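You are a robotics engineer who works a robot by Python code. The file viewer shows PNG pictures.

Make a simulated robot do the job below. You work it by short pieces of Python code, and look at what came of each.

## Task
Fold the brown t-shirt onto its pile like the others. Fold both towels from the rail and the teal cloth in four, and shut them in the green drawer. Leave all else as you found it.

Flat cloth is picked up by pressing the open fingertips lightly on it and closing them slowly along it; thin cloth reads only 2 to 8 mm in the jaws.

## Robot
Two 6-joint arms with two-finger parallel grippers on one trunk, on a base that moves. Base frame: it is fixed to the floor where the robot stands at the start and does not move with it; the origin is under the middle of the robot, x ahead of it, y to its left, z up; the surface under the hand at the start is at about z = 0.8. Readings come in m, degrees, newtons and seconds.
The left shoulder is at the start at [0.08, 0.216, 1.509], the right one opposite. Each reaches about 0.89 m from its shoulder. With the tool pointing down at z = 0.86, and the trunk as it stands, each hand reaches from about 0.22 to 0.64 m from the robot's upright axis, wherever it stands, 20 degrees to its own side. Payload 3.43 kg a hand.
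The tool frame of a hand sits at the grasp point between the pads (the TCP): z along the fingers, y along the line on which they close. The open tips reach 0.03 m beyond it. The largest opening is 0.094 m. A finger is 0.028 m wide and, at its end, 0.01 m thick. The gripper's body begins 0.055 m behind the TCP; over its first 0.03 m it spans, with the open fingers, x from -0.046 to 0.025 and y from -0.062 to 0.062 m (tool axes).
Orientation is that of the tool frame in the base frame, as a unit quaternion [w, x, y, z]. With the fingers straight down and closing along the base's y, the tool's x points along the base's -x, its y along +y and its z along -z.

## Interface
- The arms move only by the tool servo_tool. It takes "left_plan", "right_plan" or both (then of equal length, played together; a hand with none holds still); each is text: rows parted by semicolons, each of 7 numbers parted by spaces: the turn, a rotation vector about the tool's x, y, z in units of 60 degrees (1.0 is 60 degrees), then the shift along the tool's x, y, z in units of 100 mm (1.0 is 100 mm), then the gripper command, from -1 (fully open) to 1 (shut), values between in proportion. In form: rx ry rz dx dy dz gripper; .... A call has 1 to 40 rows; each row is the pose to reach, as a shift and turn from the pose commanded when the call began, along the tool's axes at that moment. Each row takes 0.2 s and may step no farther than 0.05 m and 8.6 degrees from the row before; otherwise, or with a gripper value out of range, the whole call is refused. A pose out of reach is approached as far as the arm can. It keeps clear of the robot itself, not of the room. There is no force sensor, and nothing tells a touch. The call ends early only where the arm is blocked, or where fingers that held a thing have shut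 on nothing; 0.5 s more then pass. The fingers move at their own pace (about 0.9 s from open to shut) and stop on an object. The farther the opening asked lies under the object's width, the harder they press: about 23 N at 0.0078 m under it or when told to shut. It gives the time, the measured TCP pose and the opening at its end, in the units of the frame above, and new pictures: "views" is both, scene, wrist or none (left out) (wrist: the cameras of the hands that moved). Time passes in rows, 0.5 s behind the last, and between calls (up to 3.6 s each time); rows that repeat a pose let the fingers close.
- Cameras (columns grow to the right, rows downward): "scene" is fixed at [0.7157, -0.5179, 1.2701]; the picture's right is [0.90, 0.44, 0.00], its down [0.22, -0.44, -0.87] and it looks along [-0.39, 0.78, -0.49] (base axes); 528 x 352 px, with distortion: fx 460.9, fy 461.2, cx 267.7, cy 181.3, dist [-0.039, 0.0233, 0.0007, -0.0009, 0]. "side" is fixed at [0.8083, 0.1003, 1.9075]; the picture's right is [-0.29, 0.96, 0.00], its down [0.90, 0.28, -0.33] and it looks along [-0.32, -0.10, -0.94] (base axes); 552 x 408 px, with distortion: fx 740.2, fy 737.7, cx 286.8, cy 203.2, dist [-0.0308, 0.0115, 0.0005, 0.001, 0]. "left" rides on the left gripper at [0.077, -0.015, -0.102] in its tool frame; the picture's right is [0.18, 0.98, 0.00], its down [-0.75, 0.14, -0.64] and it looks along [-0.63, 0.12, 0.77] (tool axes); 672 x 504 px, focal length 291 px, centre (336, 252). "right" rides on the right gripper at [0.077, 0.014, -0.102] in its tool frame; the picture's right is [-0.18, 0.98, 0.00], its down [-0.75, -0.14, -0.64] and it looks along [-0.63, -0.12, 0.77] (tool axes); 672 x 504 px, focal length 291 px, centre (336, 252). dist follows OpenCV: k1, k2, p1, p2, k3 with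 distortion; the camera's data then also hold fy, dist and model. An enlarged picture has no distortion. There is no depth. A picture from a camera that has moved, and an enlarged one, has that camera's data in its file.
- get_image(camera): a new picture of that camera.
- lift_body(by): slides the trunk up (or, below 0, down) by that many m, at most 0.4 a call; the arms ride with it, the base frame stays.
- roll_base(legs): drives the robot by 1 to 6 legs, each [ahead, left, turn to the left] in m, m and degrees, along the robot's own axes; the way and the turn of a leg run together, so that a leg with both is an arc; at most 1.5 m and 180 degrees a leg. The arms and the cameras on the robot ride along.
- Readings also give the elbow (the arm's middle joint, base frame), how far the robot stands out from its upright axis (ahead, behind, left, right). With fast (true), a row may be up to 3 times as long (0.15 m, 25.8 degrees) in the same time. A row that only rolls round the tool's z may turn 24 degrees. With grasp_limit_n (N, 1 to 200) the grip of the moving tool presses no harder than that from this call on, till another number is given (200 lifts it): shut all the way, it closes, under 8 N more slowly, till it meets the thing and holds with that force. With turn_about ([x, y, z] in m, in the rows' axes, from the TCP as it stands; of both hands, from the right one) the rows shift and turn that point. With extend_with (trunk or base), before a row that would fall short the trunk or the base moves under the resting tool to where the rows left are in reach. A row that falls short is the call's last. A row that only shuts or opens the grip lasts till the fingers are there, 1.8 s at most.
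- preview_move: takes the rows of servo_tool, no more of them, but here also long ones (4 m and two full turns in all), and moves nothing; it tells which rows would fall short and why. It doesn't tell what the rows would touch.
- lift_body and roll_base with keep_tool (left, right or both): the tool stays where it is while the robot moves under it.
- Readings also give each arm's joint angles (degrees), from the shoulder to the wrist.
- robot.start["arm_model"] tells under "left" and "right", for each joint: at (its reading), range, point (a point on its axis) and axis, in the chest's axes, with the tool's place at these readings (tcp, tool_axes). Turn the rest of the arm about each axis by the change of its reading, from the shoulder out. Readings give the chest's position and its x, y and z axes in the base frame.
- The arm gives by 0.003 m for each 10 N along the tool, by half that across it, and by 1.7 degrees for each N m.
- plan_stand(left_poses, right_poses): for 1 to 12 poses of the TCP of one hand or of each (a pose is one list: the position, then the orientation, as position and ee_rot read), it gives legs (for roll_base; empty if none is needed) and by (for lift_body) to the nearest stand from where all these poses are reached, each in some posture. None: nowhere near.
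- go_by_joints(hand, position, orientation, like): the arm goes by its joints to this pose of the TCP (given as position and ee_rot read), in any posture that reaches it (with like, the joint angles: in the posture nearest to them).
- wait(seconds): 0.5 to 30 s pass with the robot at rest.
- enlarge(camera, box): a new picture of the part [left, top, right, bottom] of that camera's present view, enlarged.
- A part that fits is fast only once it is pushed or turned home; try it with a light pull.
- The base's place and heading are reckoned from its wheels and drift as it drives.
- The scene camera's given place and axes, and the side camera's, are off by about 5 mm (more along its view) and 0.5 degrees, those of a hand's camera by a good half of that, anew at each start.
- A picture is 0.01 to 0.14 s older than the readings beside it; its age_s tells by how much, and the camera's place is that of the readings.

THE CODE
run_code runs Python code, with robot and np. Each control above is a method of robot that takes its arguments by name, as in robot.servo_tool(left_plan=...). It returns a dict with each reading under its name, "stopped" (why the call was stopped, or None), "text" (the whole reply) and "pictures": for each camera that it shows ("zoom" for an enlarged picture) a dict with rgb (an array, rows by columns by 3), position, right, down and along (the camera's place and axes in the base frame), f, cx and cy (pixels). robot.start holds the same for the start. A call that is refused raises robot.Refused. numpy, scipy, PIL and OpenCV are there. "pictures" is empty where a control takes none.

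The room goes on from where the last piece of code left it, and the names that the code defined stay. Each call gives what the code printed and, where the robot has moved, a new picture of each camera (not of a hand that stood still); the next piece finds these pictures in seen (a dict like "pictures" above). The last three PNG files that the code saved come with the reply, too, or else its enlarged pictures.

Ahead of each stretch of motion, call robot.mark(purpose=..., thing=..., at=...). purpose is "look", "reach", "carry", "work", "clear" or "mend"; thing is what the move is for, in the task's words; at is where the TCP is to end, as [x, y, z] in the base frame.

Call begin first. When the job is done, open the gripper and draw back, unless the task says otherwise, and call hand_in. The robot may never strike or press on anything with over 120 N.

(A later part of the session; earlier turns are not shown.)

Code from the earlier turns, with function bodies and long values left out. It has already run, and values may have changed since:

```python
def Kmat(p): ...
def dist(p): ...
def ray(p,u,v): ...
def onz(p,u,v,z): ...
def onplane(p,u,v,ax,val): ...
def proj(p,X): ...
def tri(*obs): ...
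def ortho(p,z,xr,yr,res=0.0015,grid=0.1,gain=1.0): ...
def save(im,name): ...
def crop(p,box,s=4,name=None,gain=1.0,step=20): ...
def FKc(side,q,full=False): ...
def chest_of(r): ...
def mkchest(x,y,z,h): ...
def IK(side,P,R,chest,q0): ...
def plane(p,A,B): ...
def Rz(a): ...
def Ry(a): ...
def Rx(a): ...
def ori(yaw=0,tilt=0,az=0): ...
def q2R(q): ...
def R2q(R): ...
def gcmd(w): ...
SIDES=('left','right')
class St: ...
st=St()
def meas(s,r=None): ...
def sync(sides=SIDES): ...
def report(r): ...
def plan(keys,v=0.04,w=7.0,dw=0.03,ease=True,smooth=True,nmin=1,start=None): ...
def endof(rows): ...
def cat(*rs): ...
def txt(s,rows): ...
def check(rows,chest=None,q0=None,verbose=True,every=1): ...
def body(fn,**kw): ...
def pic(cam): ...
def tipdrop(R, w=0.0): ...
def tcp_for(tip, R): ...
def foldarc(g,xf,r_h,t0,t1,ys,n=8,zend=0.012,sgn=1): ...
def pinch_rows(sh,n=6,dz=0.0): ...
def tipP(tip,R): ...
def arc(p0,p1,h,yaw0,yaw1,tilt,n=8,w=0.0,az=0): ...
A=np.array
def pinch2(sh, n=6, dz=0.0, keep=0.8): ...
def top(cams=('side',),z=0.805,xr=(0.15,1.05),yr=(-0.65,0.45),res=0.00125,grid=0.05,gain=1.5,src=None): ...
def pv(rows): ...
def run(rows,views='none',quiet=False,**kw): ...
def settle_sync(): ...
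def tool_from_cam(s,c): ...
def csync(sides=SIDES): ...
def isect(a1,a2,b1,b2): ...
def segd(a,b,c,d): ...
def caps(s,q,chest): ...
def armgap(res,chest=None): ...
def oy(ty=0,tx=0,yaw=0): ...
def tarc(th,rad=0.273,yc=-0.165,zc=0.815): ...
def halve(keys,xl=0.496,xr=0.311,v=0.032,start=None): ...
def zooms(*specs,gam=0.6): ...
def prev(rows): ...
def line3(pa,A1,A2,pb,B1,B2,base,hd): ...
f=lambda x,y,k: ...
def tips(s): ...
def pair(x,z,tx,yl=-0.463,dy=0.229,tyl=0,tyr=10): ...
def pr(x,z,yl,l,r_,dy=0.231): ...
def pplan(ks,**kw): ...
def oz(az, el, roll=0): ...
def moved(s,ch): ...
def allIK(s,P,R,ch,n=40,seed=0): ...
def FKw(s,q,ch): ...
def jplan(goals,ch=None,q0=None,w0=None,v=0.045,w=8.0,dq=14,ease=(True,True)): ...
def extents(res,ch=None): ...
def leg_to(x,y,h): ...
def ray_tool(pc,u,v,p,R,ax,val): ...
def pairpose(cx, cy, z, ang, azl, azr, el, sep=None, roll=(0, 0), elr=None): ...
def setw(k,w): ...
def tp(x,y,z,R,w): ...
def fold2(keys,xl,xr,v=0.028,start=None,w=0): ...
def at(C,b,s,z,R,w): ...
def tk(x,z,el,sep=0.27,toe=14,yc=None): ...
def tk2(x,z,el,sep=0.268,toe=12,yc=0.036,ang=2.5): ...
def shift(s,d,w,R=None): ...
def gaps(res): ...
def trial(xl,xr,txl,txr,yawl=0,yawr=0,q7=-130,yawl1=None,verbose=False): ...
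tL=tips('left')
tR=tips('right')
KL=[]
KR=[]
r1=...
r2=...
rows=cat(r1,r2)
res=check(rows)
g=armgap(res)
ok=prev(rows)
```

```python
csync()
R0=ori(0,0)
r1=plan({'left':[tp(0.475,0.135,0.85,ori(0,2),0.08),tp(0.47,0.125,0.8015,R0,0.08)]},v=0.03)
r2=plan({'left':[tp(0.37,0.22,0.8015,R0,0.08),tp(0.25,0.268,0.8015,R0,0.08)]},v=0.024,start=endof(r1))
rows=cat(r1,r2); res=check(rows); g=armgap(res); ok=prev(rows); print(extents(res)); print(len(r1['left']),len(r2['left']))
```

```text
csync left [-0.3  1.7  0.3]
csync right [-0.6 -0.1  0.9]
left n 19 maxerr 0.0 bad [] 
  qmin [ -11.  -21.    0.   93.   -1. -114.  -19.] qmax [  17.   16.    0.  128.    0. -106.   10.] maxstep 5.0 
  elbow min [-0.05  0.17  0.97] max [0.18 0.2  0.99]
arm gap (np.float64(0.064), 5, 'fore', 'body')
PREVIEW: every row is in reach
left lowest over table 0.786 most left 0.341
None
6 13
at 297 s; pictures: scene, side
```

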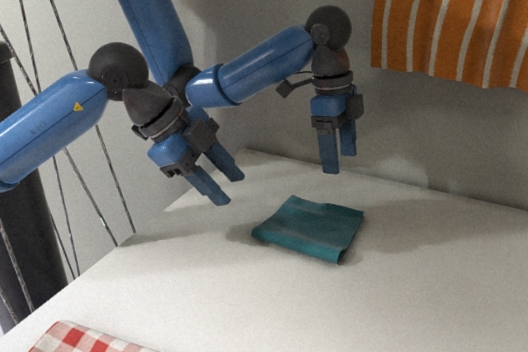

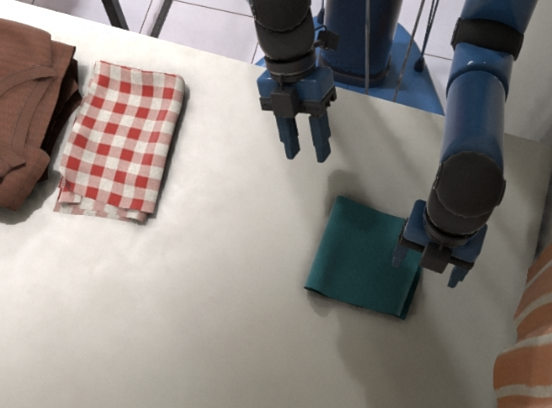

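```python
robot.mark(purpose='carry',thing='teal cloth',at=list(map(float,r2['left'][-1][0])))
run(r1)
lag=meas('left')[0][2]-st.cmd['left'][0][2]; print('lag',lag)
if 0.0012<lag<0.007:
    run(r2)
    Z=zooms(('scene',[130,130,290,250]),gam=0.5)
    top(('side',),z=0.812,xr=(0.1,0.6),yr=(-0.05,0.42),res=0.0007,gain=1.6)
```

```text
t 299.3 stopped: None base [-0.0258, -0.0207, 1.4] chest [-0.0308, -0.0198, 1.3298]
  left [0.4712 0.1242 0.8344] err mm [ 1.2 -0.8  2.9] deg 0.5 w 0.0774 q [-11.5, 13.2, 0.0, 93.1, -0.3, -106.3, 10.1] el [0.161, 0.178, 0.986]
  right [ 0.3836 -0.0098  0.9445] err mm [-0.8  0.1 -0.5] deg 0.1 w 0.0383 q [-33.0, -7.7, 0.0, 130.9, -0.7, -86.3, 40.4] el [0.046, -0.24, 0.966]
lag 0.0029000000000000137
t 302.3 stopped: None base [-0.0258, -0.0207, 1.4] chest [-0.0303, -0.0205, 1.3297]
  left [0.251  0.266  0.8341] err mm [ 1.  -2.   2.6] deg 0.6 w 0.0799 q [16.5, -21.4, 0.0, 128.9, -0.2, -106.9, -18.0] el [-0.049, 0.168, 0.979]
  right [ 0.384  -0.0103  0.9445] err mm [-0.4 -0.4 -0.5] deg 0.1 w 0.0383 q [-33.0, -7.7, 0.0, 130.9, -0.7, -86.3, 40.4] el [0.046, -0.24, 0.966]
at 302 s; pictures: scene, left, side, z0.png, top_side.png
```

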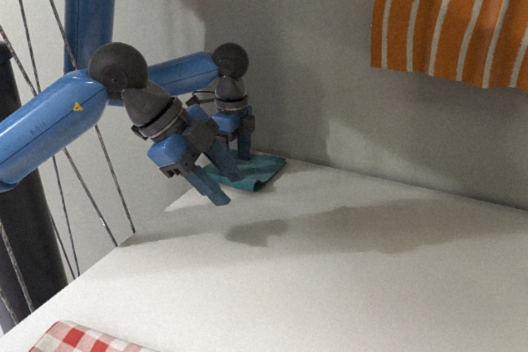

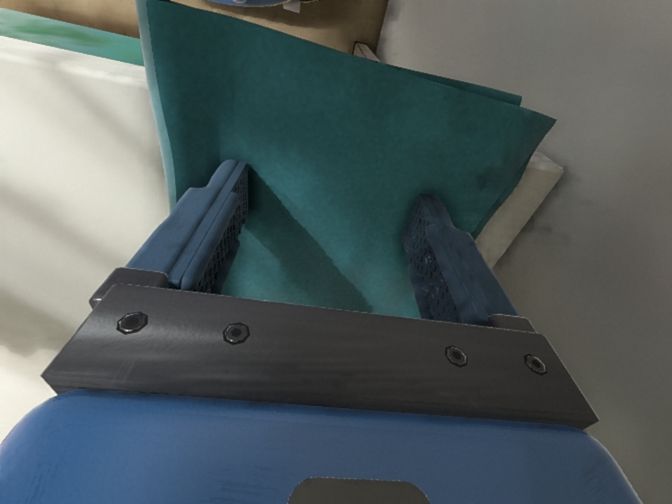

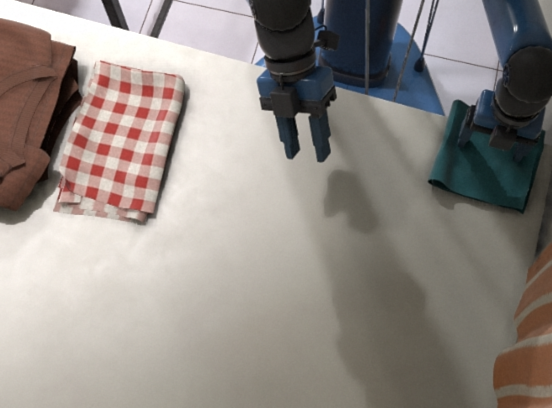

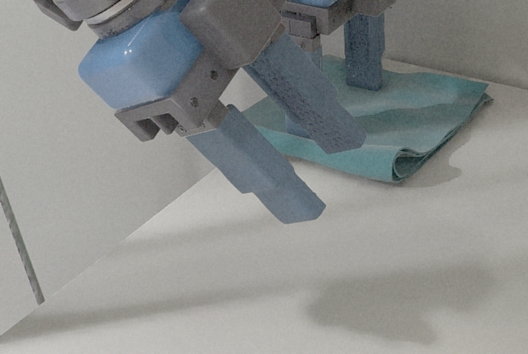

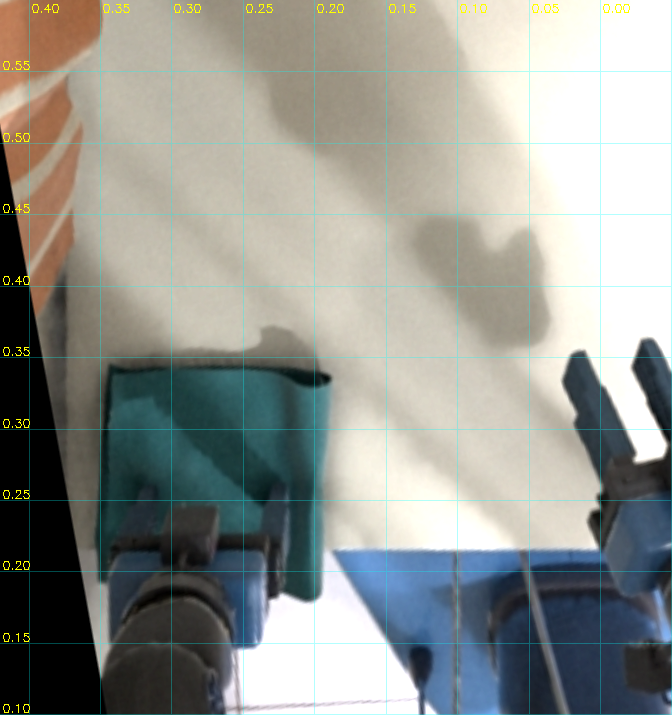

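```python
Hd2=seen['left']
Z=zooms(('scene',[350,0,528,118]),gam=0.7)
pC=pic('scene')
print(onplane(pC,371,67,1,0.30),onplane(pC,527,91,1,0.30))
for hd in (35,40,45):
  for cz in (1.33,1.28):
    ch=mkchest(-0.028,0.0,cz,hd); out=[]
    for s,P,az,el,roll,q0 in (('left',(0.54,0.293,1.068),50,25,180,[-30,30,0,60,0,40,80]),('right',(0.81,0.293,1.064),62,25,0,[-10,45,0,30,0,40,80])):
        R=oz(az,el,roll); q,e=IK(s,A(P),R,ch,A(q0,float) if False else np.array(q0,float)); out.append((round(float(e),1),q.round().tolist()))
    print(hd,cz,out)
print(st.last['left_joint angles'],st.last['right_joint angles'])
print({s:[(j['range']) for j in robot.start['arm_model'][s]['joints']] for s in SIDES} if 'joints' in robot.start['arm_model']['left'] else robot.start['arm_model']['left'].keys())
```

```text
[0.5195 0.3    1.0484] [0.7755 0.3    1.0419]
35 1.33 [(0.0, [-43.0, 27.0, 0.0, 63.0, 61.0, 62.0, 15.0]), (24.5, [10.0, 55.0, 0.0, 12.0, -39.0, 57.0, 130.0])]
35 1.28 [(0.0, [-43.0, 26.0, 0.0, 72.0, 66.0, 58.0, 6.0]), (4.5, [10.0, 58.0, 0.0, 12.0, -41.0, 57.0, 133.0])]
40 1.33 [(0.0, [-47.0, 30.0, 0.0, 56.0, 59.0, 62.0, 18.0]), (12.1, [16.0, 54.0, 0.0, 12.0, -40.0, 60.0, 130.0])]
40 1.28 [(0.0, [-47.0, 29.0, 0.0, 67.0, 64.0, 58.0, 9.0]), (0.0, [16.0, 48.0, 0.0, 32.0, -46.0, 51.0, 142.0])]
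45 1.33 [(0.0, [-51.0, 35.0, 0.0, 49.0, 58.0, 63.0, 22.0]), (0.8, [22.0, 53.0, 0.0, 12.0, -41.0, 62.0, 131.0])]
45 1.28 [(0.0, [-51.0, 33.0, 0.0, 61.0, 63.0, 58.0, 12.0]), (0.0, [22.0, 43.0, 0.0, 43.0, -50.0, 48.0, 148.0])]
[16.5, -21.4, 0.0, 128.9, -0.2, -106.9, -18.0] [-33.0, -7.7, 0.0, 130.9, -0.7, -86.3, 40.4]
dict_keys(['at', 'range', 'point', 'axis', 'slides', 'tcp', 'tool_axes'])
at 302 s; pictures: z0.png
```

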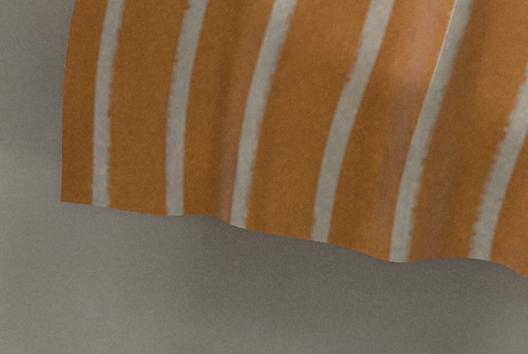

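```python
print(robot.start['arm_model']['left']['range'],robot.start['arm_model']['right']['range'])
ch=chest_of(st.last)
st.cmd['left']=(st.cmd['left'][0],st.cmd['left'][1])
def ikq(s,pose,q0,c=None):
    q,e=IK(s,pose[0],pose[1],c or chest_of(st.last),np.array(q0,float)); 
    if e>0.5: print('IK err',s,e)
    return q
qL0=np.array(st.last['left_joint angles']); qR0=np.array(st.last['right_joint angles'])
r0=plan({'left':[tp(0.262,0.264,0.85,ori(5,8),0.078)],'right':[tp(0.43,0.0,0.94,oy(22,40,-10),0.042)]},v=0.03,ease=(True,False))
res0=check(r0,verbose=False); q0={s:res0[s][0][-1] for s in SIDES}
qL1=ikq('left',tp(0.37,0.235,0.94,ori(35,45,10),0.07),q0['left']); qL2=ikq('left',tp(0.47,0.205,1.08,oz(42,12,180),0.06),[-35,0,0,110,80,60,10])
qR1=ikq('right',tp(0.55,0.04,1.0,oz(45,-15,45),0.05),[-25,10,0,110,-20,-40,90]); qR2=ikq('right',tp(0.67,0.115,1.08,oz(54,12,0),0.06),[-18,20,0,80,-90,40,170])
print(qL1.round(),qL2.round(),qR1.round(),qR2.round())
print([np.round(q) for q in allIK('right',*tp(0.67,0.115,1.08,oz(54,12,0),0.06)[:2],ch)] if True else '')
print([np.round(q) for q in allIK('left',*tp(0.47,0.205,1.08,oz(42,12,180),0.06)[:2],ch)] if True else '')
```

```text
[[-107.0, 107.0], [-66.0, 124.0], [0.0, 0.0], [2.0, 147.0], [-164.0, 164.0], [-115.0, 115.0], [-172.0, 172.0]] [[-107.0, 107.0], [-66.0, 124.0], [0.0, 0.0], [2.0, 147.0], [-164.0, 164.0], [-115.0, 115.0], [-172.0, 172.0]]
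IK err right 10.479342488413769
[  1. -28.   0. 145.  -5. -73.  31.] [-31.  -9.   0. 117.  84.  69. -15.] [-17.   2.   0. 112.  36. -46.  11.] [-17.  26.   0.  71. -76.  35. 172.]
[array([-17.,  25.,   0.,  74.,  98., -35.,  -1.])]
[array([-31.,  -9.,   0., 117.,  84.,  69., -15.]), array([-31.,  -9.,   0., 117., -96., -69., 165.])]
at 302 s; pictures: none, as the robot has not moved
```

```python
PL2=tp(0.47,0.205,1.08,oz(42,12,0),0.06); PR2=tp(0.67,0.115,1.08,oz(54,12,0),0.06)
qL1=ikq('left',tp(0.385,0.24,0.94,ori(-15,45,15),0.07),q0['left']); qL2=ikq('left',PL2,[-31,-9,0,117,-96,-69,-15])
qR2=ikq('right',PR2,[-17,25,0,74,98,-35,-1]); qR1=(q0['right']+qR2)/2
print(qL1.round(),qL2.round(),qR2.round())
r1,res1=jplan({'left':([qL1,qL2],0.06),'right':([qR1,qR2],0.06)},q0=q0,w0={'left':0.078,'right':0.042},ease=(False,True))
rows=cat(r0,r1); res=check(rows); g=armgap(res); extents(res); ok=prev(rows)
print(np.array([p+R@A([0,0,.03]) for p,R,w in rows['left']])[::2].round(3))
# after the turn
q={s:res[s][0][-1] for s in SIDES}
for hd in (10,20,30,43):
    c=mkchest(-0.028,-0.01,1.33,hd); q={s:ikq(s,rows[s][-1],q[s],c) for s in SIDES}; print(hd,[q[s].round() for s in SIDES]); armgap({s:([q[s]],) for s in SIDES},c)
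c=mkchest(-0.028,0.0,1.26,43)
print(ikq('left',(A([0.54,0.293,1.065]),oz(52,25,0)),q['left'],c).round(),ikq('right',(A([0.82,0.293,1.06]),oz(60,25,0)),q['right'],c).round())
```

```text
[ -2. -24.   0. 143. -11. -75. -16.] [-31.  -9.   0. 117. -96. -69. -15.] [-17.  25.   0.  74.  98. -35.  -1.]
left n 20 maxerr 0.0 bad [] 
  qmin [ -31.  -24.    0.  117.  -96. -108.  -18.] qmax [ 18.  -9.   0. 143.   3. -69. -14.] maxstep 9.0 
  elbow min [-0.07  0.16  0.97] max [0.03 0.22 0.98]
right n 20 maxerr 0.0 bad [] 
  qmin [-35.  -8.   0.  74.  -9. -85.  -1.] qmax [-17.  25.   0. 131.  98. -35.  53.] maxstep 10.0 
  elbow min [ 0.05 -0.24  0.97] max [ 0.23 -0.17  1.02]
arm gap (np.float64(0.071), 9, 'body', 'cam')
left lowest over table 0.796 most left 0.340
right lowest over table 0.908 most left 0.181
PREVIEW: every row is in reach
[[0.252 0.267 0.811]
 [0.262 0.264 0.85 ]
 [0.312 0.263 0.88 ]
 [0.357 0.256 0.915]
 [0.385 0.24  0.94 ]
 [0.407 0.245 0.952]
 [0.429 0.257 0.969]
 [0.448 0.258 0.996]
 [0.462 0.243 1.033]
 [0.469 0.214 1.071]]
10 [array([-40.,  -3.,   0., 111., -96., -69., -15.]), array([ -7.,  18.,   0.,  84.,  93., -36.,   5.])]
arm gap (np.float64(0.083), 0, 'body', 'cam')
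20 [array([-47.,   3.,   0., 105., -96., -67., -14.]), array([  5.,  12.,   0.,  93.,  90., -38.,   9.])]
arm gap (np.float64(0.083), 0, 'body', 'cam')
30 [array([-54.,   8.,   0.,  99., -96., -64., -13.]), array([ 17.,   7.,   0., 100.,  89., -40.,  12.])]
arm gap (np.float64(0.08), 0, 'fore', 'fore')
43 [array([-63.,  14.,   0.,  90., -96., -60., -10.]), array([ 36.,   1.,   0., 106.,  90., -46.,  13.])]
arm gap (np.float64(0.061), 0, 'fore', 'fore')
[ -50.   33.    0.   65. -115.  -59.    7.] [ 20.  45.   0.  41. 131. -46. -34.]
at 302 s; pictures: scene, side
```

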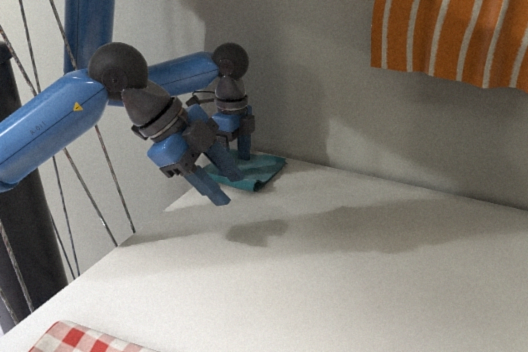

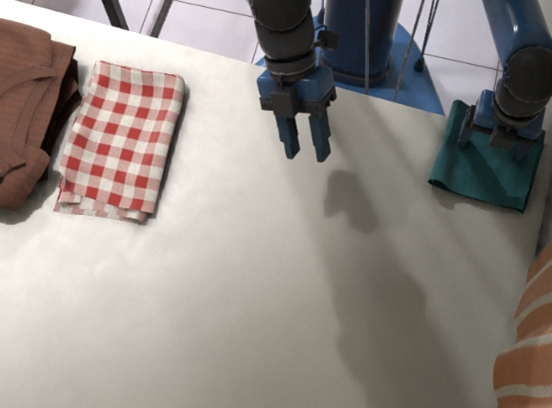

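```python
PL2=tp(0.47,0.245,1.08,oz(27,8,0),0.06)
qL2=ikq('left',PL2,qL2); qL1=ikq('left',tp(0.385,0.25,0.945,ori(-25,48,10),0.07),qL1); print(qL1.round(),qL2.round())
r1,res1=jplan({'left':([qL1,qL2],0.06),'right':([qR1,qR2],0.06)},q0=q0,w0={'left':0.078,'right':0.042},ease=(False,True))
rows=cat(r0,r1); res=check(rows); g=armgap(res); extents(res); ok=prev(rows)
q={s:res[s][0][-1] for s in SIDES}
for hd in (10,20,30,42):
    c=mkchest(-0.028,-0.02+0.02*hd/42,1.33,hd); q={s:ikq(s,rows[s][-1],q[s],c) for s in SIDES}; print(hd,[q[s].round() for s in SIDES]); armgap({s:([q[s]],) for s in SIDES},c)
if ok and g>0.012:
    robot.mark(purpose='reach',thing='orange striped towel',at=[0.54,0.293,1.065])
    run(rows)
```

```text
[  6. -26.   0. 144.  -2. -69. -33.] [-16. -19.   0. 129. -80. -42. -20.]
left n 20 maxerr 0.0 bad [] 
  qmin [ -16.  -26.    0.  129.  -80. -108.  -33.] qmax [ 18. -19.   0. 144.   3. -42. -14.] maxstep 9.0 
  elbow min [-0.08  0.16  0.98] max [-0.04  0.22  0.99]
right n 20 maxerr 0.0 bad [] 
  qmin [-35.  -8.   0.  74.  -9. -85.  -1.] qmax [-17.  25.   0. 131.  98. -35.  53.] maxstep 10.0 
  elbow min [ 0.05 -0.24  0.97] max [ 0.23 -0.17  1.02]
arm gap (np.float64(0.09), 9, 'body', 'cam')
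left lowest over table 0.796 most left 0.340
right lowest over table 0.908 most left 0.181
PREVIEW: every row is in reach
10 [array([-26., -14.,   0., 125., -79., -43., -22.]), array([ -8.,  19.,   0.,  84.,  93., -35.,   5.])]
arm gap (np.float64(0.135), 0, 'body', 'cam')
20 [array([-35.,  -7.,   0., 119., -78., -43., -23.]), array([  5.,  12.,   0.,  93.,  90., -38.,   9.])]
arm gap (np.float64(0.135), 0, 'body', 'cam')
30 [array([-44.,  -1.,   0., 112., -78., -42., -23.]), array([ 18.,   7.,   0., 100.,  89., -41.,  12.])]
arm gap (np.float64(0.135), 0, 'body', 'cam')
42 [array([-53.,   6.,   0., 105., -77., -39., -22.]), array([ 36.,   2.,   0., 106.,  90., -47.,  13.])]
arm gap (np.float64(0.135), 0, 'body', 'cam')
t 307.5 stopped: None base [-0.0258, -0.0207, 1.4] chest [-0.03, -0.0195, 1.3297]
  left [0.4433 0.2305 1.0758] err mm [-0.2 -1.  -0. ] deg 0.1 w 0.0599 q [-17.0, -19.3, 0.0, 128.9, -80.4, -42.7, -20.3] el [-0.038, 0.221, 0.976]
  right [0.6515 0.0928 1.0734] err mm [-1.2  1.5 -0.4] deg 0.4 w 0.0605 q [-17.2, 24.8, 0.0, 74.5, 97.5, -34.8, -1.2] el [0.232, -0.173, 1.017]
at 308 s; pictures: scene, right, left, side
```

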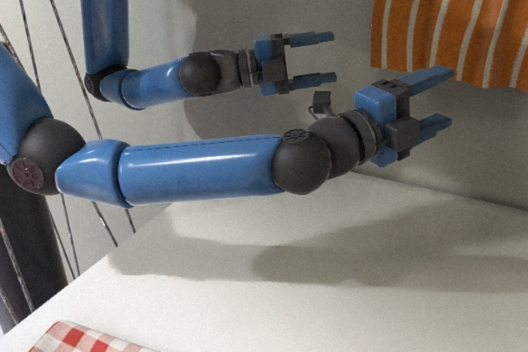

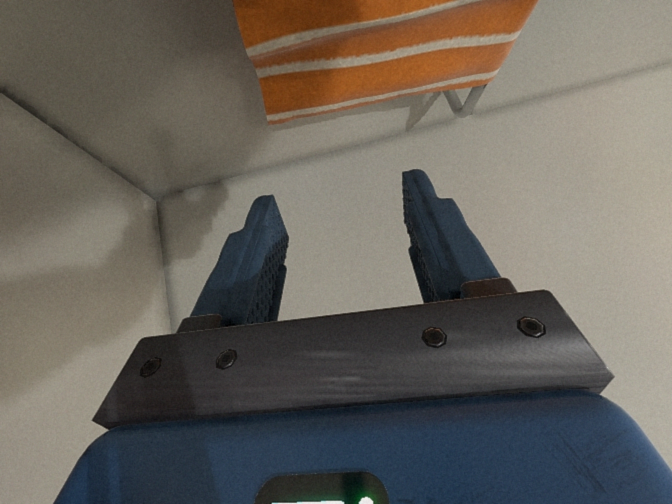

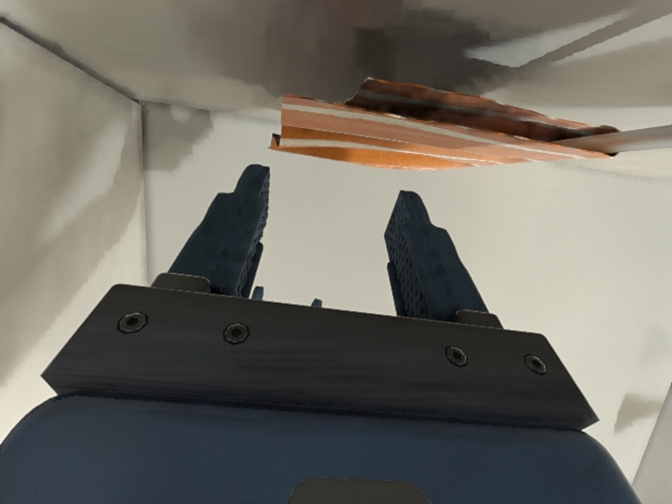

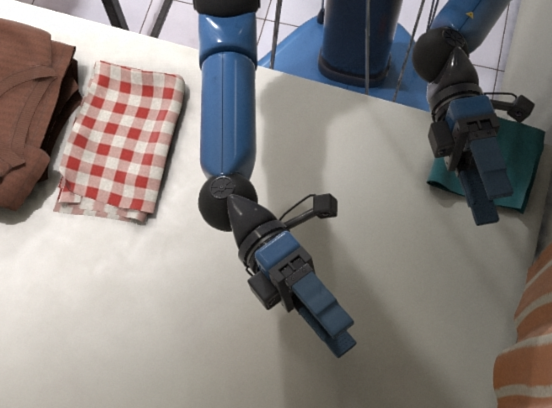

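```python
csync()
pL=seen['left'];pR=seen['right'];pC=seen['scene']
Z=zooms(('left',[255,60,415,180]),('right',[220,40,380,160]),gam=0.7)
print('near',tri((pL,282,96),(pC,371,67)))
print('far',tri((pL,270,147),(pR,269,126)))
print('back near',onplane(pL,368,77,1,0.33),onplane(pL,368,77,0,0.515))
```

```text
csync left [-0.  -0.  -1.5]
csync right [-1.3  0.1  0.5]
near (array([0.5186, 0.3038, 1.0486]), [0.0011, 0.0011])
far (array([0.8205, 0.3026, 1.0426]), [0.0028, 0.0028])
back near [0.5381 0.33   1.1077] [0.515  0.322  1.1012]
at 308 s; pictures: z0.png, z1.png
```

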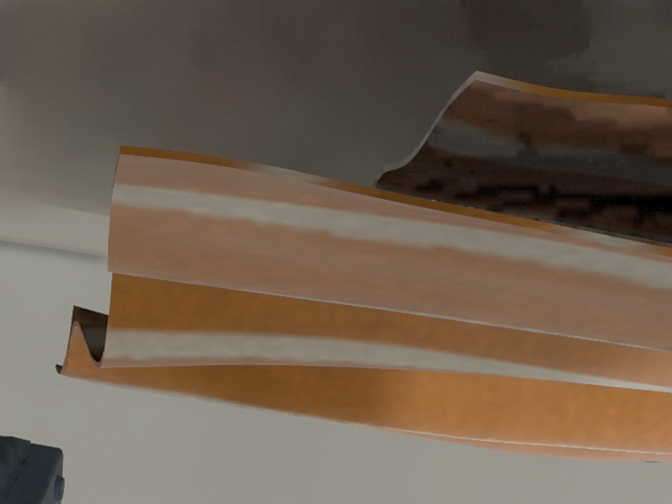

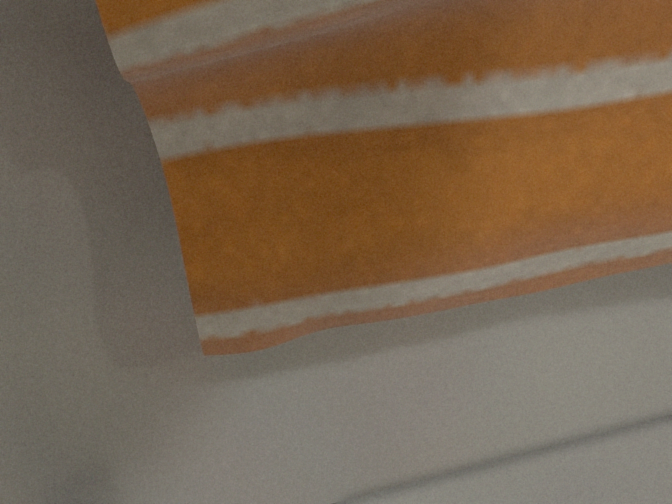

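```python
r=body('roll_base',legs=[leg_to(-0.028,0.0,42)],keep_tool='both'); print(r['text'][:60])
if not r['stopped']:
    r=body('lift_body',by=-0.06)
```

```text
t 313.6 stopped: None base [-0.0281, -0.0004, 41.2] chest [-0.0284, 0.0001, 1.3297]
  left [0.4466 0.225  1.0753] err mm [0. 0. 0.] deg 0.0 w 0.0599 q [-53.3, 5.6, 0.0, 104.3, -78.2, -39.0, -21.6] el [-0.039, 0.199, 0.973]
  right [0.6532 0.0832 1.0733] err mm [0. 0. 0.] deg 0.0 w 0.0605 q [36.2, 1.7, 0.0, 106.2, 89.7, -47.2, 13.5] el [0.222, -0.106, 0.969]
t: 313.6
left_position: [0.4466, 0.225, 1.0753]
left_ee_rot:
t 314.9 stopped: None base [-0.0281, -0.0004, 41.2] chest [-0.0281, -0.0003, 1.2692]
  left [0.4471 0.2244 1.016 ] err mm [0. 0. 0.] deg 0.0 w 0.0599 q [-53.3, 5.7, 0.0, 104.3, -78.1, -39.1, -21.9] el [-0.039, 0.1989, 0.913]
  right [0.6535 0.0828 1.0139] err mm [0. 0. 0.] deg 0.0 w 0.0605 q [36.2, 1.8, 0.0, 106.3, 89.6, -47.2, 13.7] el [0.222, -0.106, 0.908]
at 315 s; pictures: scene, right, left, side
```

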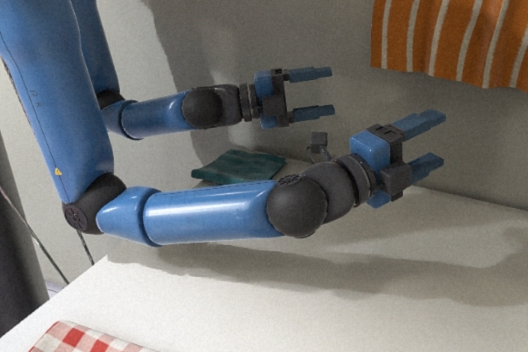

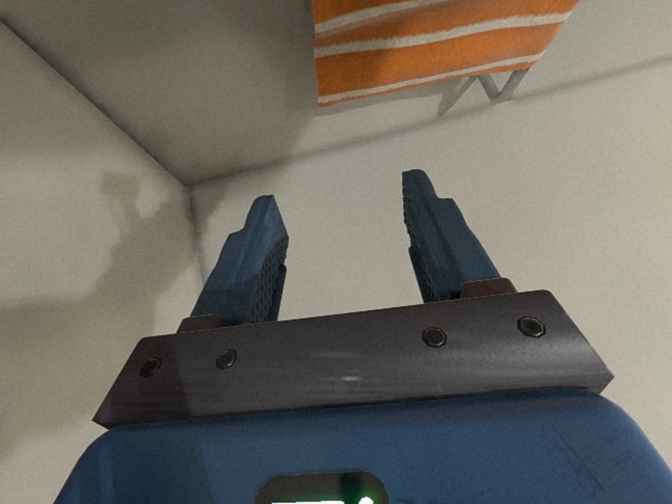

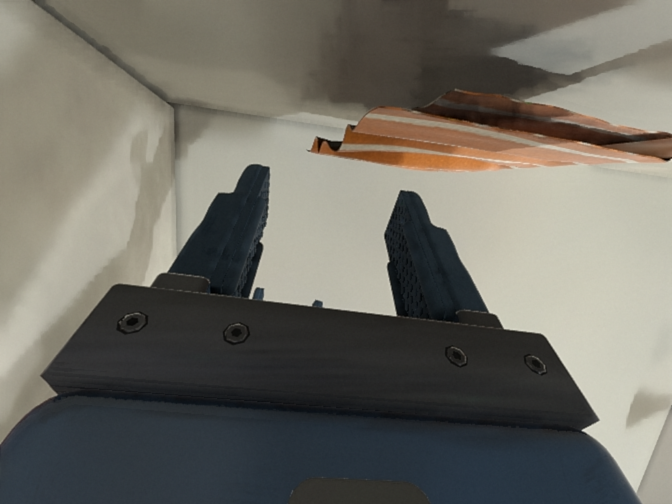

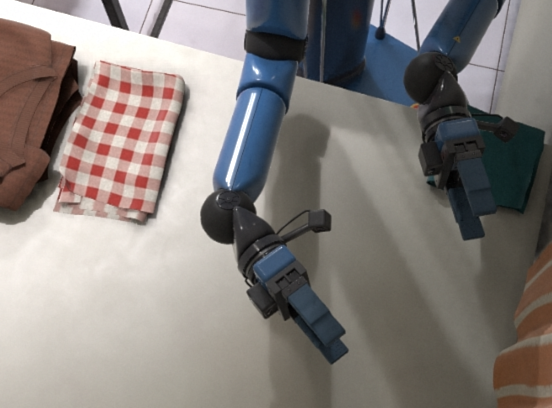

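```python
csync()
pL2=seen['left'];pR2=seen['right']
Z=zooms(('left',[295,70,475,205]),gam=0.7)
print('far',tri((pR2,319,108),(pR,269,126)),onplane(pR2,319,108,1,0.303),onz(pR2,319,108,1.043),tri((pR2,319,108),(pL2,307,151)))
print('near',tri((pL2,378,106),(pL,282,96)),tri((pL2,378,106),(pC,371,67)),onplane(pL2,378,106,0,0.5186))
```

```text
csync left [ 0.3  1.  -1.4]
csync right [ 0.  -1.4  0.7]
far (array([0.8073, 0.2874, 1.0465]), [0.0032, 0.0032]) [0.8304 0.303  1.0496] [0.784  0.2632 1.043 ] (array([0.8183, 0.2925, 1.0437]), [0.0041, 0.0041])
near (array([0.516 , 0.3011, 1.0497]), [0.0022, 0.0022]) (array([0.5194, 0.2994, 1.0496]), [0.001, 0.001]) [0.5186 0.2995 1.0504]
at 315 s; pictures: z0.png
```

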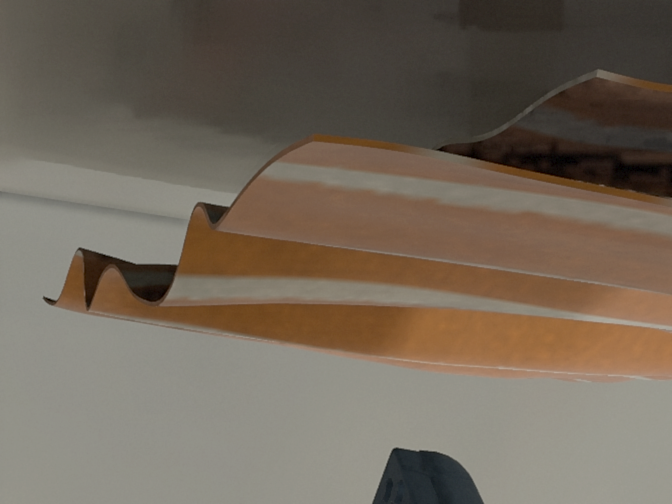

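```python
Rl=oz(52,27,0); Rr=oz(62,27,0)
PL=A([0.531,0.291,1.058]); PR=A([0.798,0.284,1.053])
r1=plan({'left':[(PL-0.045*Rl[:,2]-A([0,0,0.004]),oz(46,23,0),0.06),(PL,Rl,0.06)],'right':[(PR-0.06*Rr[:,2]-A([0,0,0.004]),oz(61,24,0),0.06),(PR,Rr,0.06)]},v=0.03)
res=check(r1); g=armgap(res); extents(res); ok=prev(r1)
if ok:
    robot.mark(purpose='reach',thing='orange striped towel',at=list(map(float,PL)))
    run(r1)
```

```text
left n 10 maxerr 0.0 bad [] 
  qmin [ -54.    6.    0.   65. -118.  -60.  -19.] qmax [-48.  30.   0. 103. -81. -40.  10.] maxstep 6.0 
  elbow min [-0.03  0.18  0.91] max [0.1  0.2  0.97]
right n 10 maxerr 0.0 bad [] 
  qmin [ 18.   4.   0.  41.  91. -50. -36.] qmax [ 35.  43.   0. 104. 133. -43.  12.] maxstep 10.0 
  elbow min [ 0.23 -0.1   0.91] max [ 0.43 -0.    1.03]
arm gap (np.float64(0.054), 8, 'fore', 'fore')
left lowest over table 0.907 most left 0.330
right lowest over table 0.858 most left 0.325
PREVIEW: every row is in reach
t 318.1 stopped: None base [-0.0281, -0.0004, 41.2] chest [-0.0279, -0.0002, 1.2693]
  left [0.5304 0.2892 1.059 ] err mm [-0.6 -1.8  1. ] deg 0.3 w 0.0599 q [-48.6, 29.8, 0.0, 65.4, -118.4, -60.4, 10.0] el [0.101, 0.187, 0.974]
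  right [0.7978 0.2861 1.0519] err mm [-0.2  2.1 -1.1] deg 0.2 w 0.0605 q [17.7, 43.3, 0.0, 40.3, 133.5, -50.2, -36.0] el [0.427, -0.0, 1.031]
at 318 s; pictures: scene, right, left, side
```

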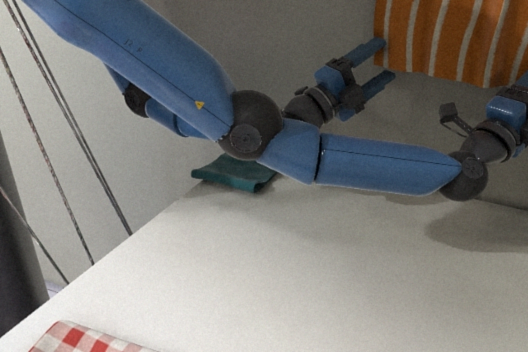

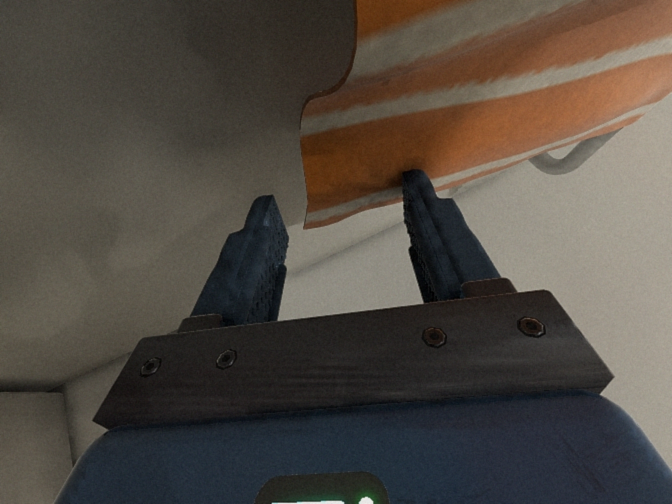

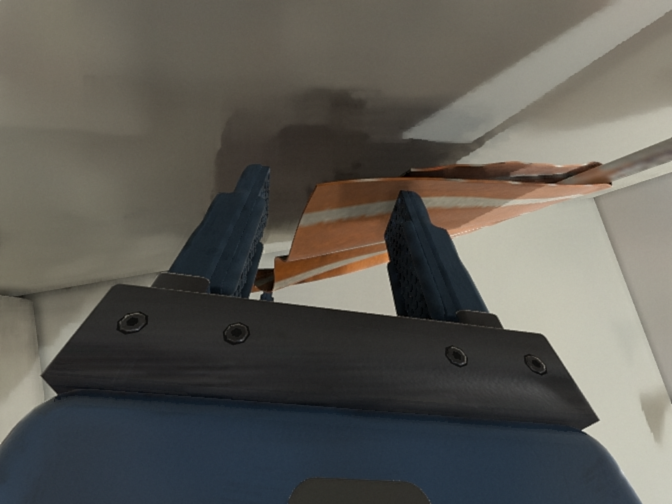

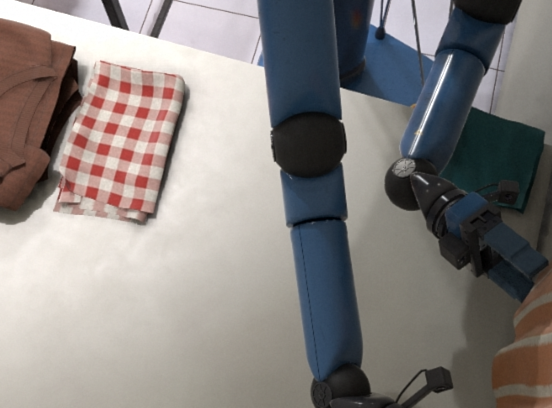

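```python
csync()
for s,X in (('left',tri((seen['left'],316,184),(pL2,378,106))),('right',tri((seen['right'],304,228),(pR2,319,108)))):
    P,R=st.cmd[s]; print(s,X,(R.T@(X[0]-P)).round(4))
```

```text
csync left [-0.5 -0.7 -0.3]
csync right [-0.4  0.4 -0.4]
left (array([0.4852, 0.2948, 1.0362]), [0.0049, 0.0049]) [ 0.0383 -0.0081 -0.0317]
right (array([0.8676, 0.3354, 1.0558]), [0.001, 0.001]) [-0.038  -0.0323  0.0709]
at 318 s; pictures: none, as the robot has not moved
```

```python
Z=zooms(('scene',[340,20,430,100]),gam=0.6)
P,R=st.cmd['right']
for z in (1.04,1.045,1.05):
    X=onz(seen['right'],304,228,z); print('R',X.round(3),(R.T@(X-P)).round(3))
for y in (0.29,0.30):
    X=onplane(seen['right'],304,228,1,y); print('Ry',X.round(3),(R.T@(X-P)).round(3))
P,R=st.cmd['left']
X=onplane(seen['left'],316,184,0,0.519); print('L',X.round(3),(R.T@(X-P)).round(3))
```

```text
R [0.786 0.291 1.04 ] [ 0.013 -0.012 -0.005]
R [0.811 0.305 1.045] [-0.002 -0.018  0.018]
R [0.835 0.318 1.05 ] [-0.017 -0.024  0.041]
Ry [0.784 0.29  1.039] [ 0.015 -0.011 -0.007]
Ry [0.802 0.3   1.043] [ 0.003 -0.016  0.01 ]
L [0.519 0.312 1.05 ] [ 0.022 -0.012  0.005]
at 318 s; pictures: z0.png
```

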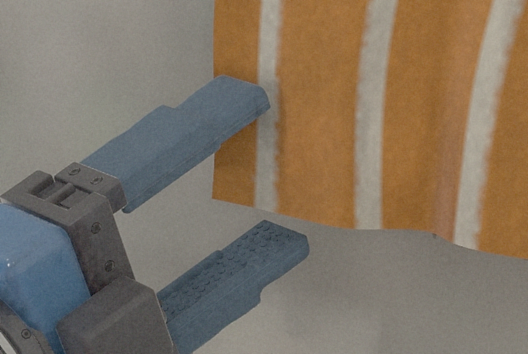

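```python
PL,Rl=st.cmd['left']; PR,Rr=st.cmd['right']
KL=[(PL+A([0.001,0.004,0.002]),oz(52,31,0),0.045),(PL+A([0.002,0.005,0.006]),oz(52,34,0),0.0)]
KR=[(PR+Rr[:,0]*0.005+A([0.001,0.003,0.002]),oz(62,31,0),0.045),(PR+Rr[:,0]*0.005+A([0.001,0.004,0.006]),oz(62,34,0),0.0)]
rows=plan({'left':KL,'right':KR},dw=0.012,ease=False)
rows={s:rows[s]+[rows[s][-1]] for s in rows}
res=check(rows); ok=prev(rows)
if ok:
    run(rows)
    Z=zooms(('left',[250,110,430,245]),('right',[250,110,430,245]),gam=0.55)
```

```text
left n 7 maxerr 0.0 bad [] 
  qmin [ -48.   30.    0.   59. -128.  -63.   14.] qmax [ -47.   32.    0.   63. -122.  -61.   19.] maxstep 2.0 
  elbow min [0.1  0.19 0.98] max [0.11 0.19 0.98]
right n 7 maxerr 0.0 bad [] 
  qmin [ 16.  45.   0.  27. 138. -60. -48.] qmax [ 17.  49.   0.  37. 145. -53. -40.] maxstep 3.0 
  elbow min [0.43 0.01 1.04] max [0.44 0.02 1.06]
PREVIEW: every row is in reach
t 320.0 stopped: None base [-0.0281, -0.0004, 41.2] chest [-0.028, -0.0003, 1.2693]
  left [0.5329 0.2943 1.0644] err mm [ 0.4 -1.   0.7] deg 0.4 w 0.0019 q [-47.1, 32.0, 0.0, 59.0, -127.8, -63.5, 18.2] el [0.112, 0.192, 0.982]
  right [0.7939 0.292  1.0578] err mm [-0.3  1.3 -0.8] deg 0.3 w 0.0022 q [16.2, 48.5, 0.0, 27.4, 144.6, -59.3, -47.5] el [0.442, 0.015, 1.057]
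at 321 s; pictures: scene, right, left, side, z0.png, z1.png
```

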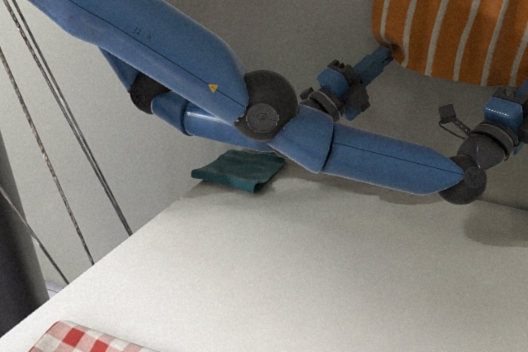

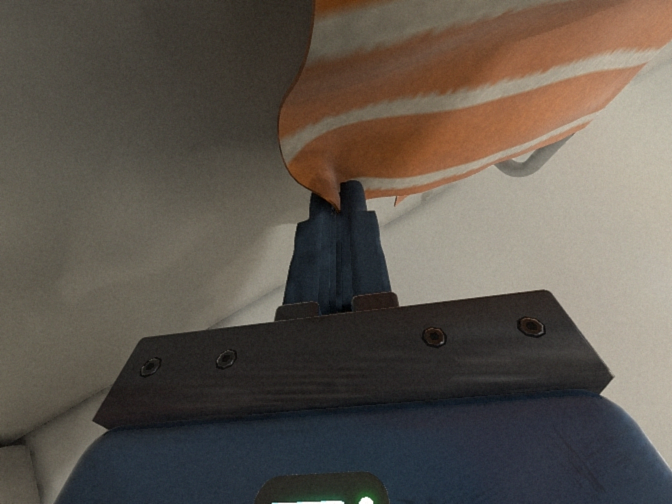

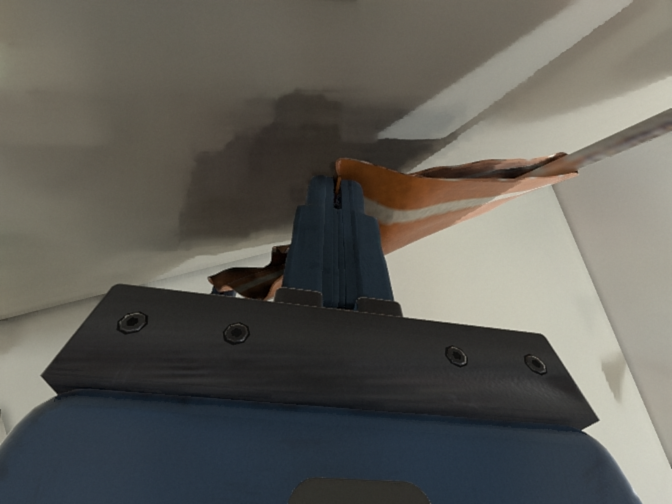

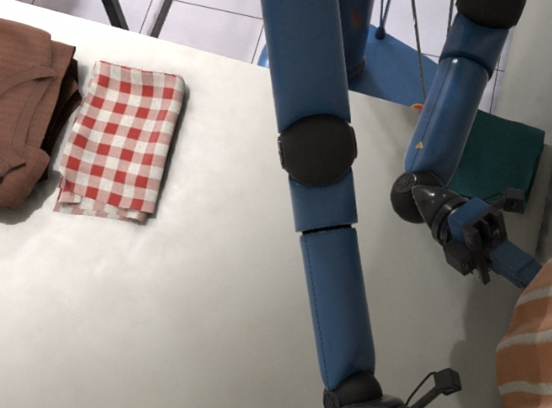

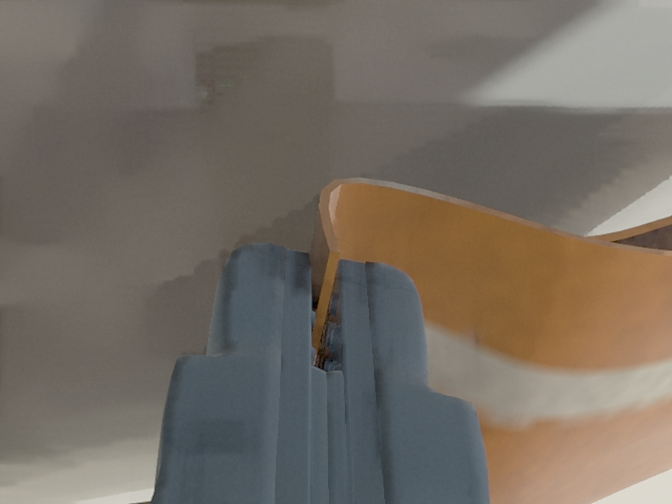

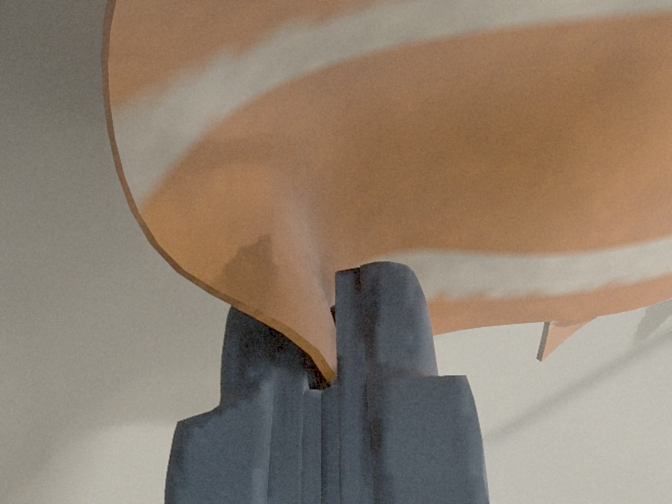

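```python
csync()
def ok_(cx,cy,z,ang,azl,azr,el,sep=0.262): return pairpose(cx,cy,z,ang,azl,azr,el,sep=sep)
rD=pplan([ok_(0.645,0.255,1.085,80,42,58,22,0.258),ok_(0.595,0.175,1.09,63,27,50,8)],v=0.03)
res=check(rD); g=armgap(res); extents(res); ok=prev(rD)
q={s:res[s][0][-1] for s in SIDES}
for hd in (30,15,0):
    c=mkchest(-0.028,-0.01,1.27,hd); q={s:ikq(s,rD[s][-1],q[s],c) for s in SIDES}; print(hd,[q[s].round() for s in SIDES]); armgap({s:([q[s]],) for s in SIDES},c)
rF=pplan([ok_(0.60,0.05,1.08,55,16,43,0),ok_(0.60,-0.08,1.07,45,6,35,-8)],v=0.035,start=endof(rD))
resF=check(rF,c,q); armgap(resF,c); extents(resF,c)
if ok and g>0.012:
    robot.mark(purpose='carry',thing='orange striped towel',at=[0.58,0.13,1.35])
    run(rD)
```

```text
csync left [ 0.3 -0.2 -0.4]
csync right [-0.3 -0.2 -0.2]
left n 9 maxerr 0.0 bad [] 
  qmin [ -54.   10.    0.   65. -125.  -60.  -39.] qmax [-48.  29.   0. 112. -66. -44.  15.] maxstep 9.0 
  elbow min [-0.01  0.19  0.92] max [0.1  0.19 0.97]
right n 9 maxerr 0.0 bad [] 
  qmin [ 17.  10.   0.  42.  68. -52. -40.] qmax [ 34.  42.   0. 112. 139. -38.  37.] maxstep 17.0 
  elbow min [ 0.28 -0.1   0.92] max [ 0.42 -0.    1.02]
arm gap (np.float64(0.058), 0, 'fore', 'fore')
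left lowest over table 0.910 most left 0.327
right lowest over table 0.868 most left 0.317
PREVIEW: every row is in reach
30 [array([-45.,   4.,   0., 119., -66., -46., -40.]), array([ 17.,  15.,   0., 105.,  65., -41.,  37.])]
arm gap (np.float64(0.142), 0, 'fing', 'cam')
15 [array([-33.,  -4.,   0., 129., -68., -49., -40.]), array([ -1.,  23.,   0.,  93.,  67., -37.,  34.])]
arm gap (np.float64(0.142), 0, 'fing', 'cam')
0 [array([-19., -14.,   0., 138., -69., -50., -39.]), array([-18.,  32.,   0.,  78.,  74., -33.,  24.])]
arm gap (np.float64(0.142), 0, 'fing', 'cam')
left n 10 maxerr 0.0 bad [] 
  qmin [-44. -13.   0. 130. -69. -69. -53.] qmax [-21.   3.   0. 138. -55. -51. -40.] maxstep 4.0 
  elbow min [0.01 0.17 0.91] max [0.09 0.22 0.91]
right n 10 maxerr 0.0 bad [] 
  qmin [-16.  23.   0.  80.  54. -60.  28.] qmax [ 10.  31.   0. 102.  71. -35.  48.] maxstep 5.0 
  elbow min [ 0.22 -0.26  0.95] max [ 0.26 -0.16  0.98]
arm gap (np.float64(0.142), 0, 'fing', 'cam')
left lowest over table 1.003 most left 0.275
right lowest over table 0.899 most left 0.117
t 323.1 stopped: None base [-0.0281, -0.0004, 41.2] chest [-0.0279, -0.0001, 1.2693]
  left [0.4512 0.2199 1.0863] err mm [-0.6 -1.1  0.5] deg 0.5 w 0.0019 q [-54.1, 10.3, 0.0, 111.7, -66.5, -43.7, -38.2] el [-0.012, 0.192, 0.919]
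  right [0.6935 0.0935 1.0834] err mm [ 0.9  0.7 -2.4] deg 0.6 w 0.0022 q [34.3, 10.5, 0.0, 110.9, 70.1, -46.4, 35.7] el [0.275, -0.098, 0.92]
at 323 s; pictures: scene, right, left, side
```

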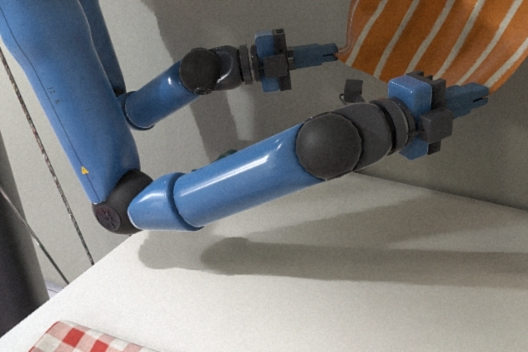

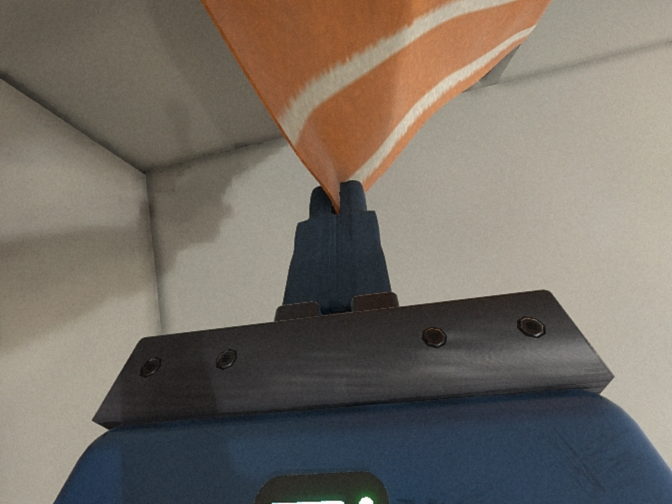

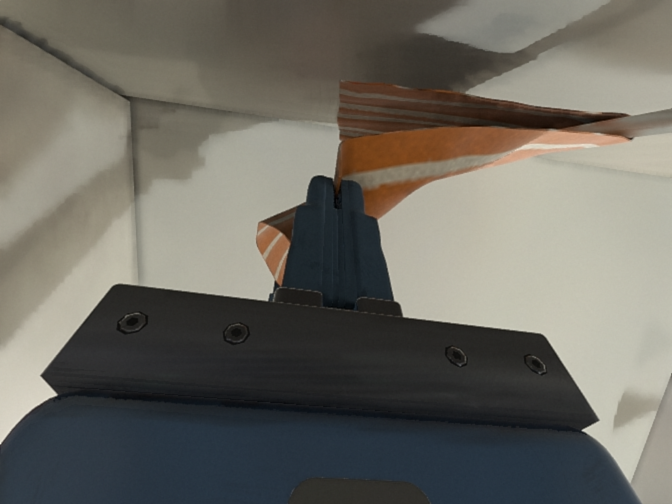

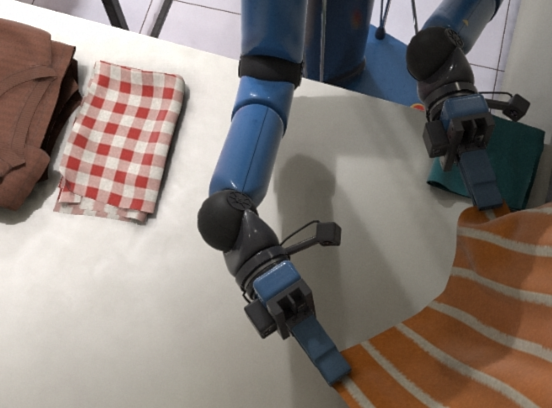

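```python
r=body('roll_base',legs=[leg_to(-0.028,-0.015,0)],keep_tool='both')
csync()
rF=pplan([ok_(0.60,0.05,1.08,55,16,43,0,0.266),ok_(0.60,-0.08,1.07,45,6,35,-8,0.268)],v=0.035)
res=check(rF); g=armgap(res); ok=prev(rF); print(np.linalg.norm(tips('left')-tips('right')))
if ok and g>0.012 and not r['stopped']:
    run(rF)
```

```text
t 329.9 stopped: None base [-0.0288, -0.0152, 1.0] chest [-0.0283, -0.0152, 1.2693]
  left [0.4483 0.2265 1.0864] err mm [0. 0. 0.] deg 0.0 w 0.0019 q [-18.3, -14.2, 0.0, 138.3, -69.1, -48.7, -38.4] el [-0.002, 0.217, 0.909]
  right [0.6916 0.1043 1.0839] err mm [0. 0. 0.] deg 0.0 w 0.0022 q [-18.2, 32.8, 0.0, 76.5, 75.2, -33.1, 22.5] el [0.269, -0.156, 0.985]
csync left [ 0.2  1.1 -1.5]
csync right [ 0.  -1.3  0.6]
left n 10 maxerr 0.0 bad [] 
  qmin [-44. -14.   0. 131. -68. -68. -54.] qmax [-20.   3.   0. 138. -54. -50. -40.] maxstep 4.0 
  elbow min [0.   0.16 0.91] max [0.09 0.22 0.91]
right n 10 maxerr 0.0 bad [] 
  qmin [-17.  23.   0.  79.  54. -60.  26.] qmax [ 11.  32.   0. 102.  72. -34.  48.] maxstep 6.0 
  elbow min [ 0.23 -0.26  0.95] max [ 0.27 -0.16  0.98]
arm gap (np.float64(0.143), 0, 'fing', 'cam')
PREVIEW: every row is in reach
0.2620717806847734
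t 332.4 stopped: None base [-0.0288, -0.0152, 1.0] chest [-0.0283, -0.0155, 1.2693]
  left [0.4758 0.0105 1.0758] err mm [ 0.1 -1.1  1.6] deg 0.4 w 0.0019 q [-44.2, 3.0, 0.0, 131.1, -54.2, -68.5, -53.8] el [0.089, 0.163, 0.909]
  right [ 0.6708 -0.1912  1.0736] err mm [ 0.4  0.6 -0.6] deg 0.2 w 0.0022 q [10.7, 23.0, 0.0, 102.1, 53.7, -60.4, 48.3] el [0.227, -0.26, 0.95]
at 333 s; pictures: scene, right, left, side
```

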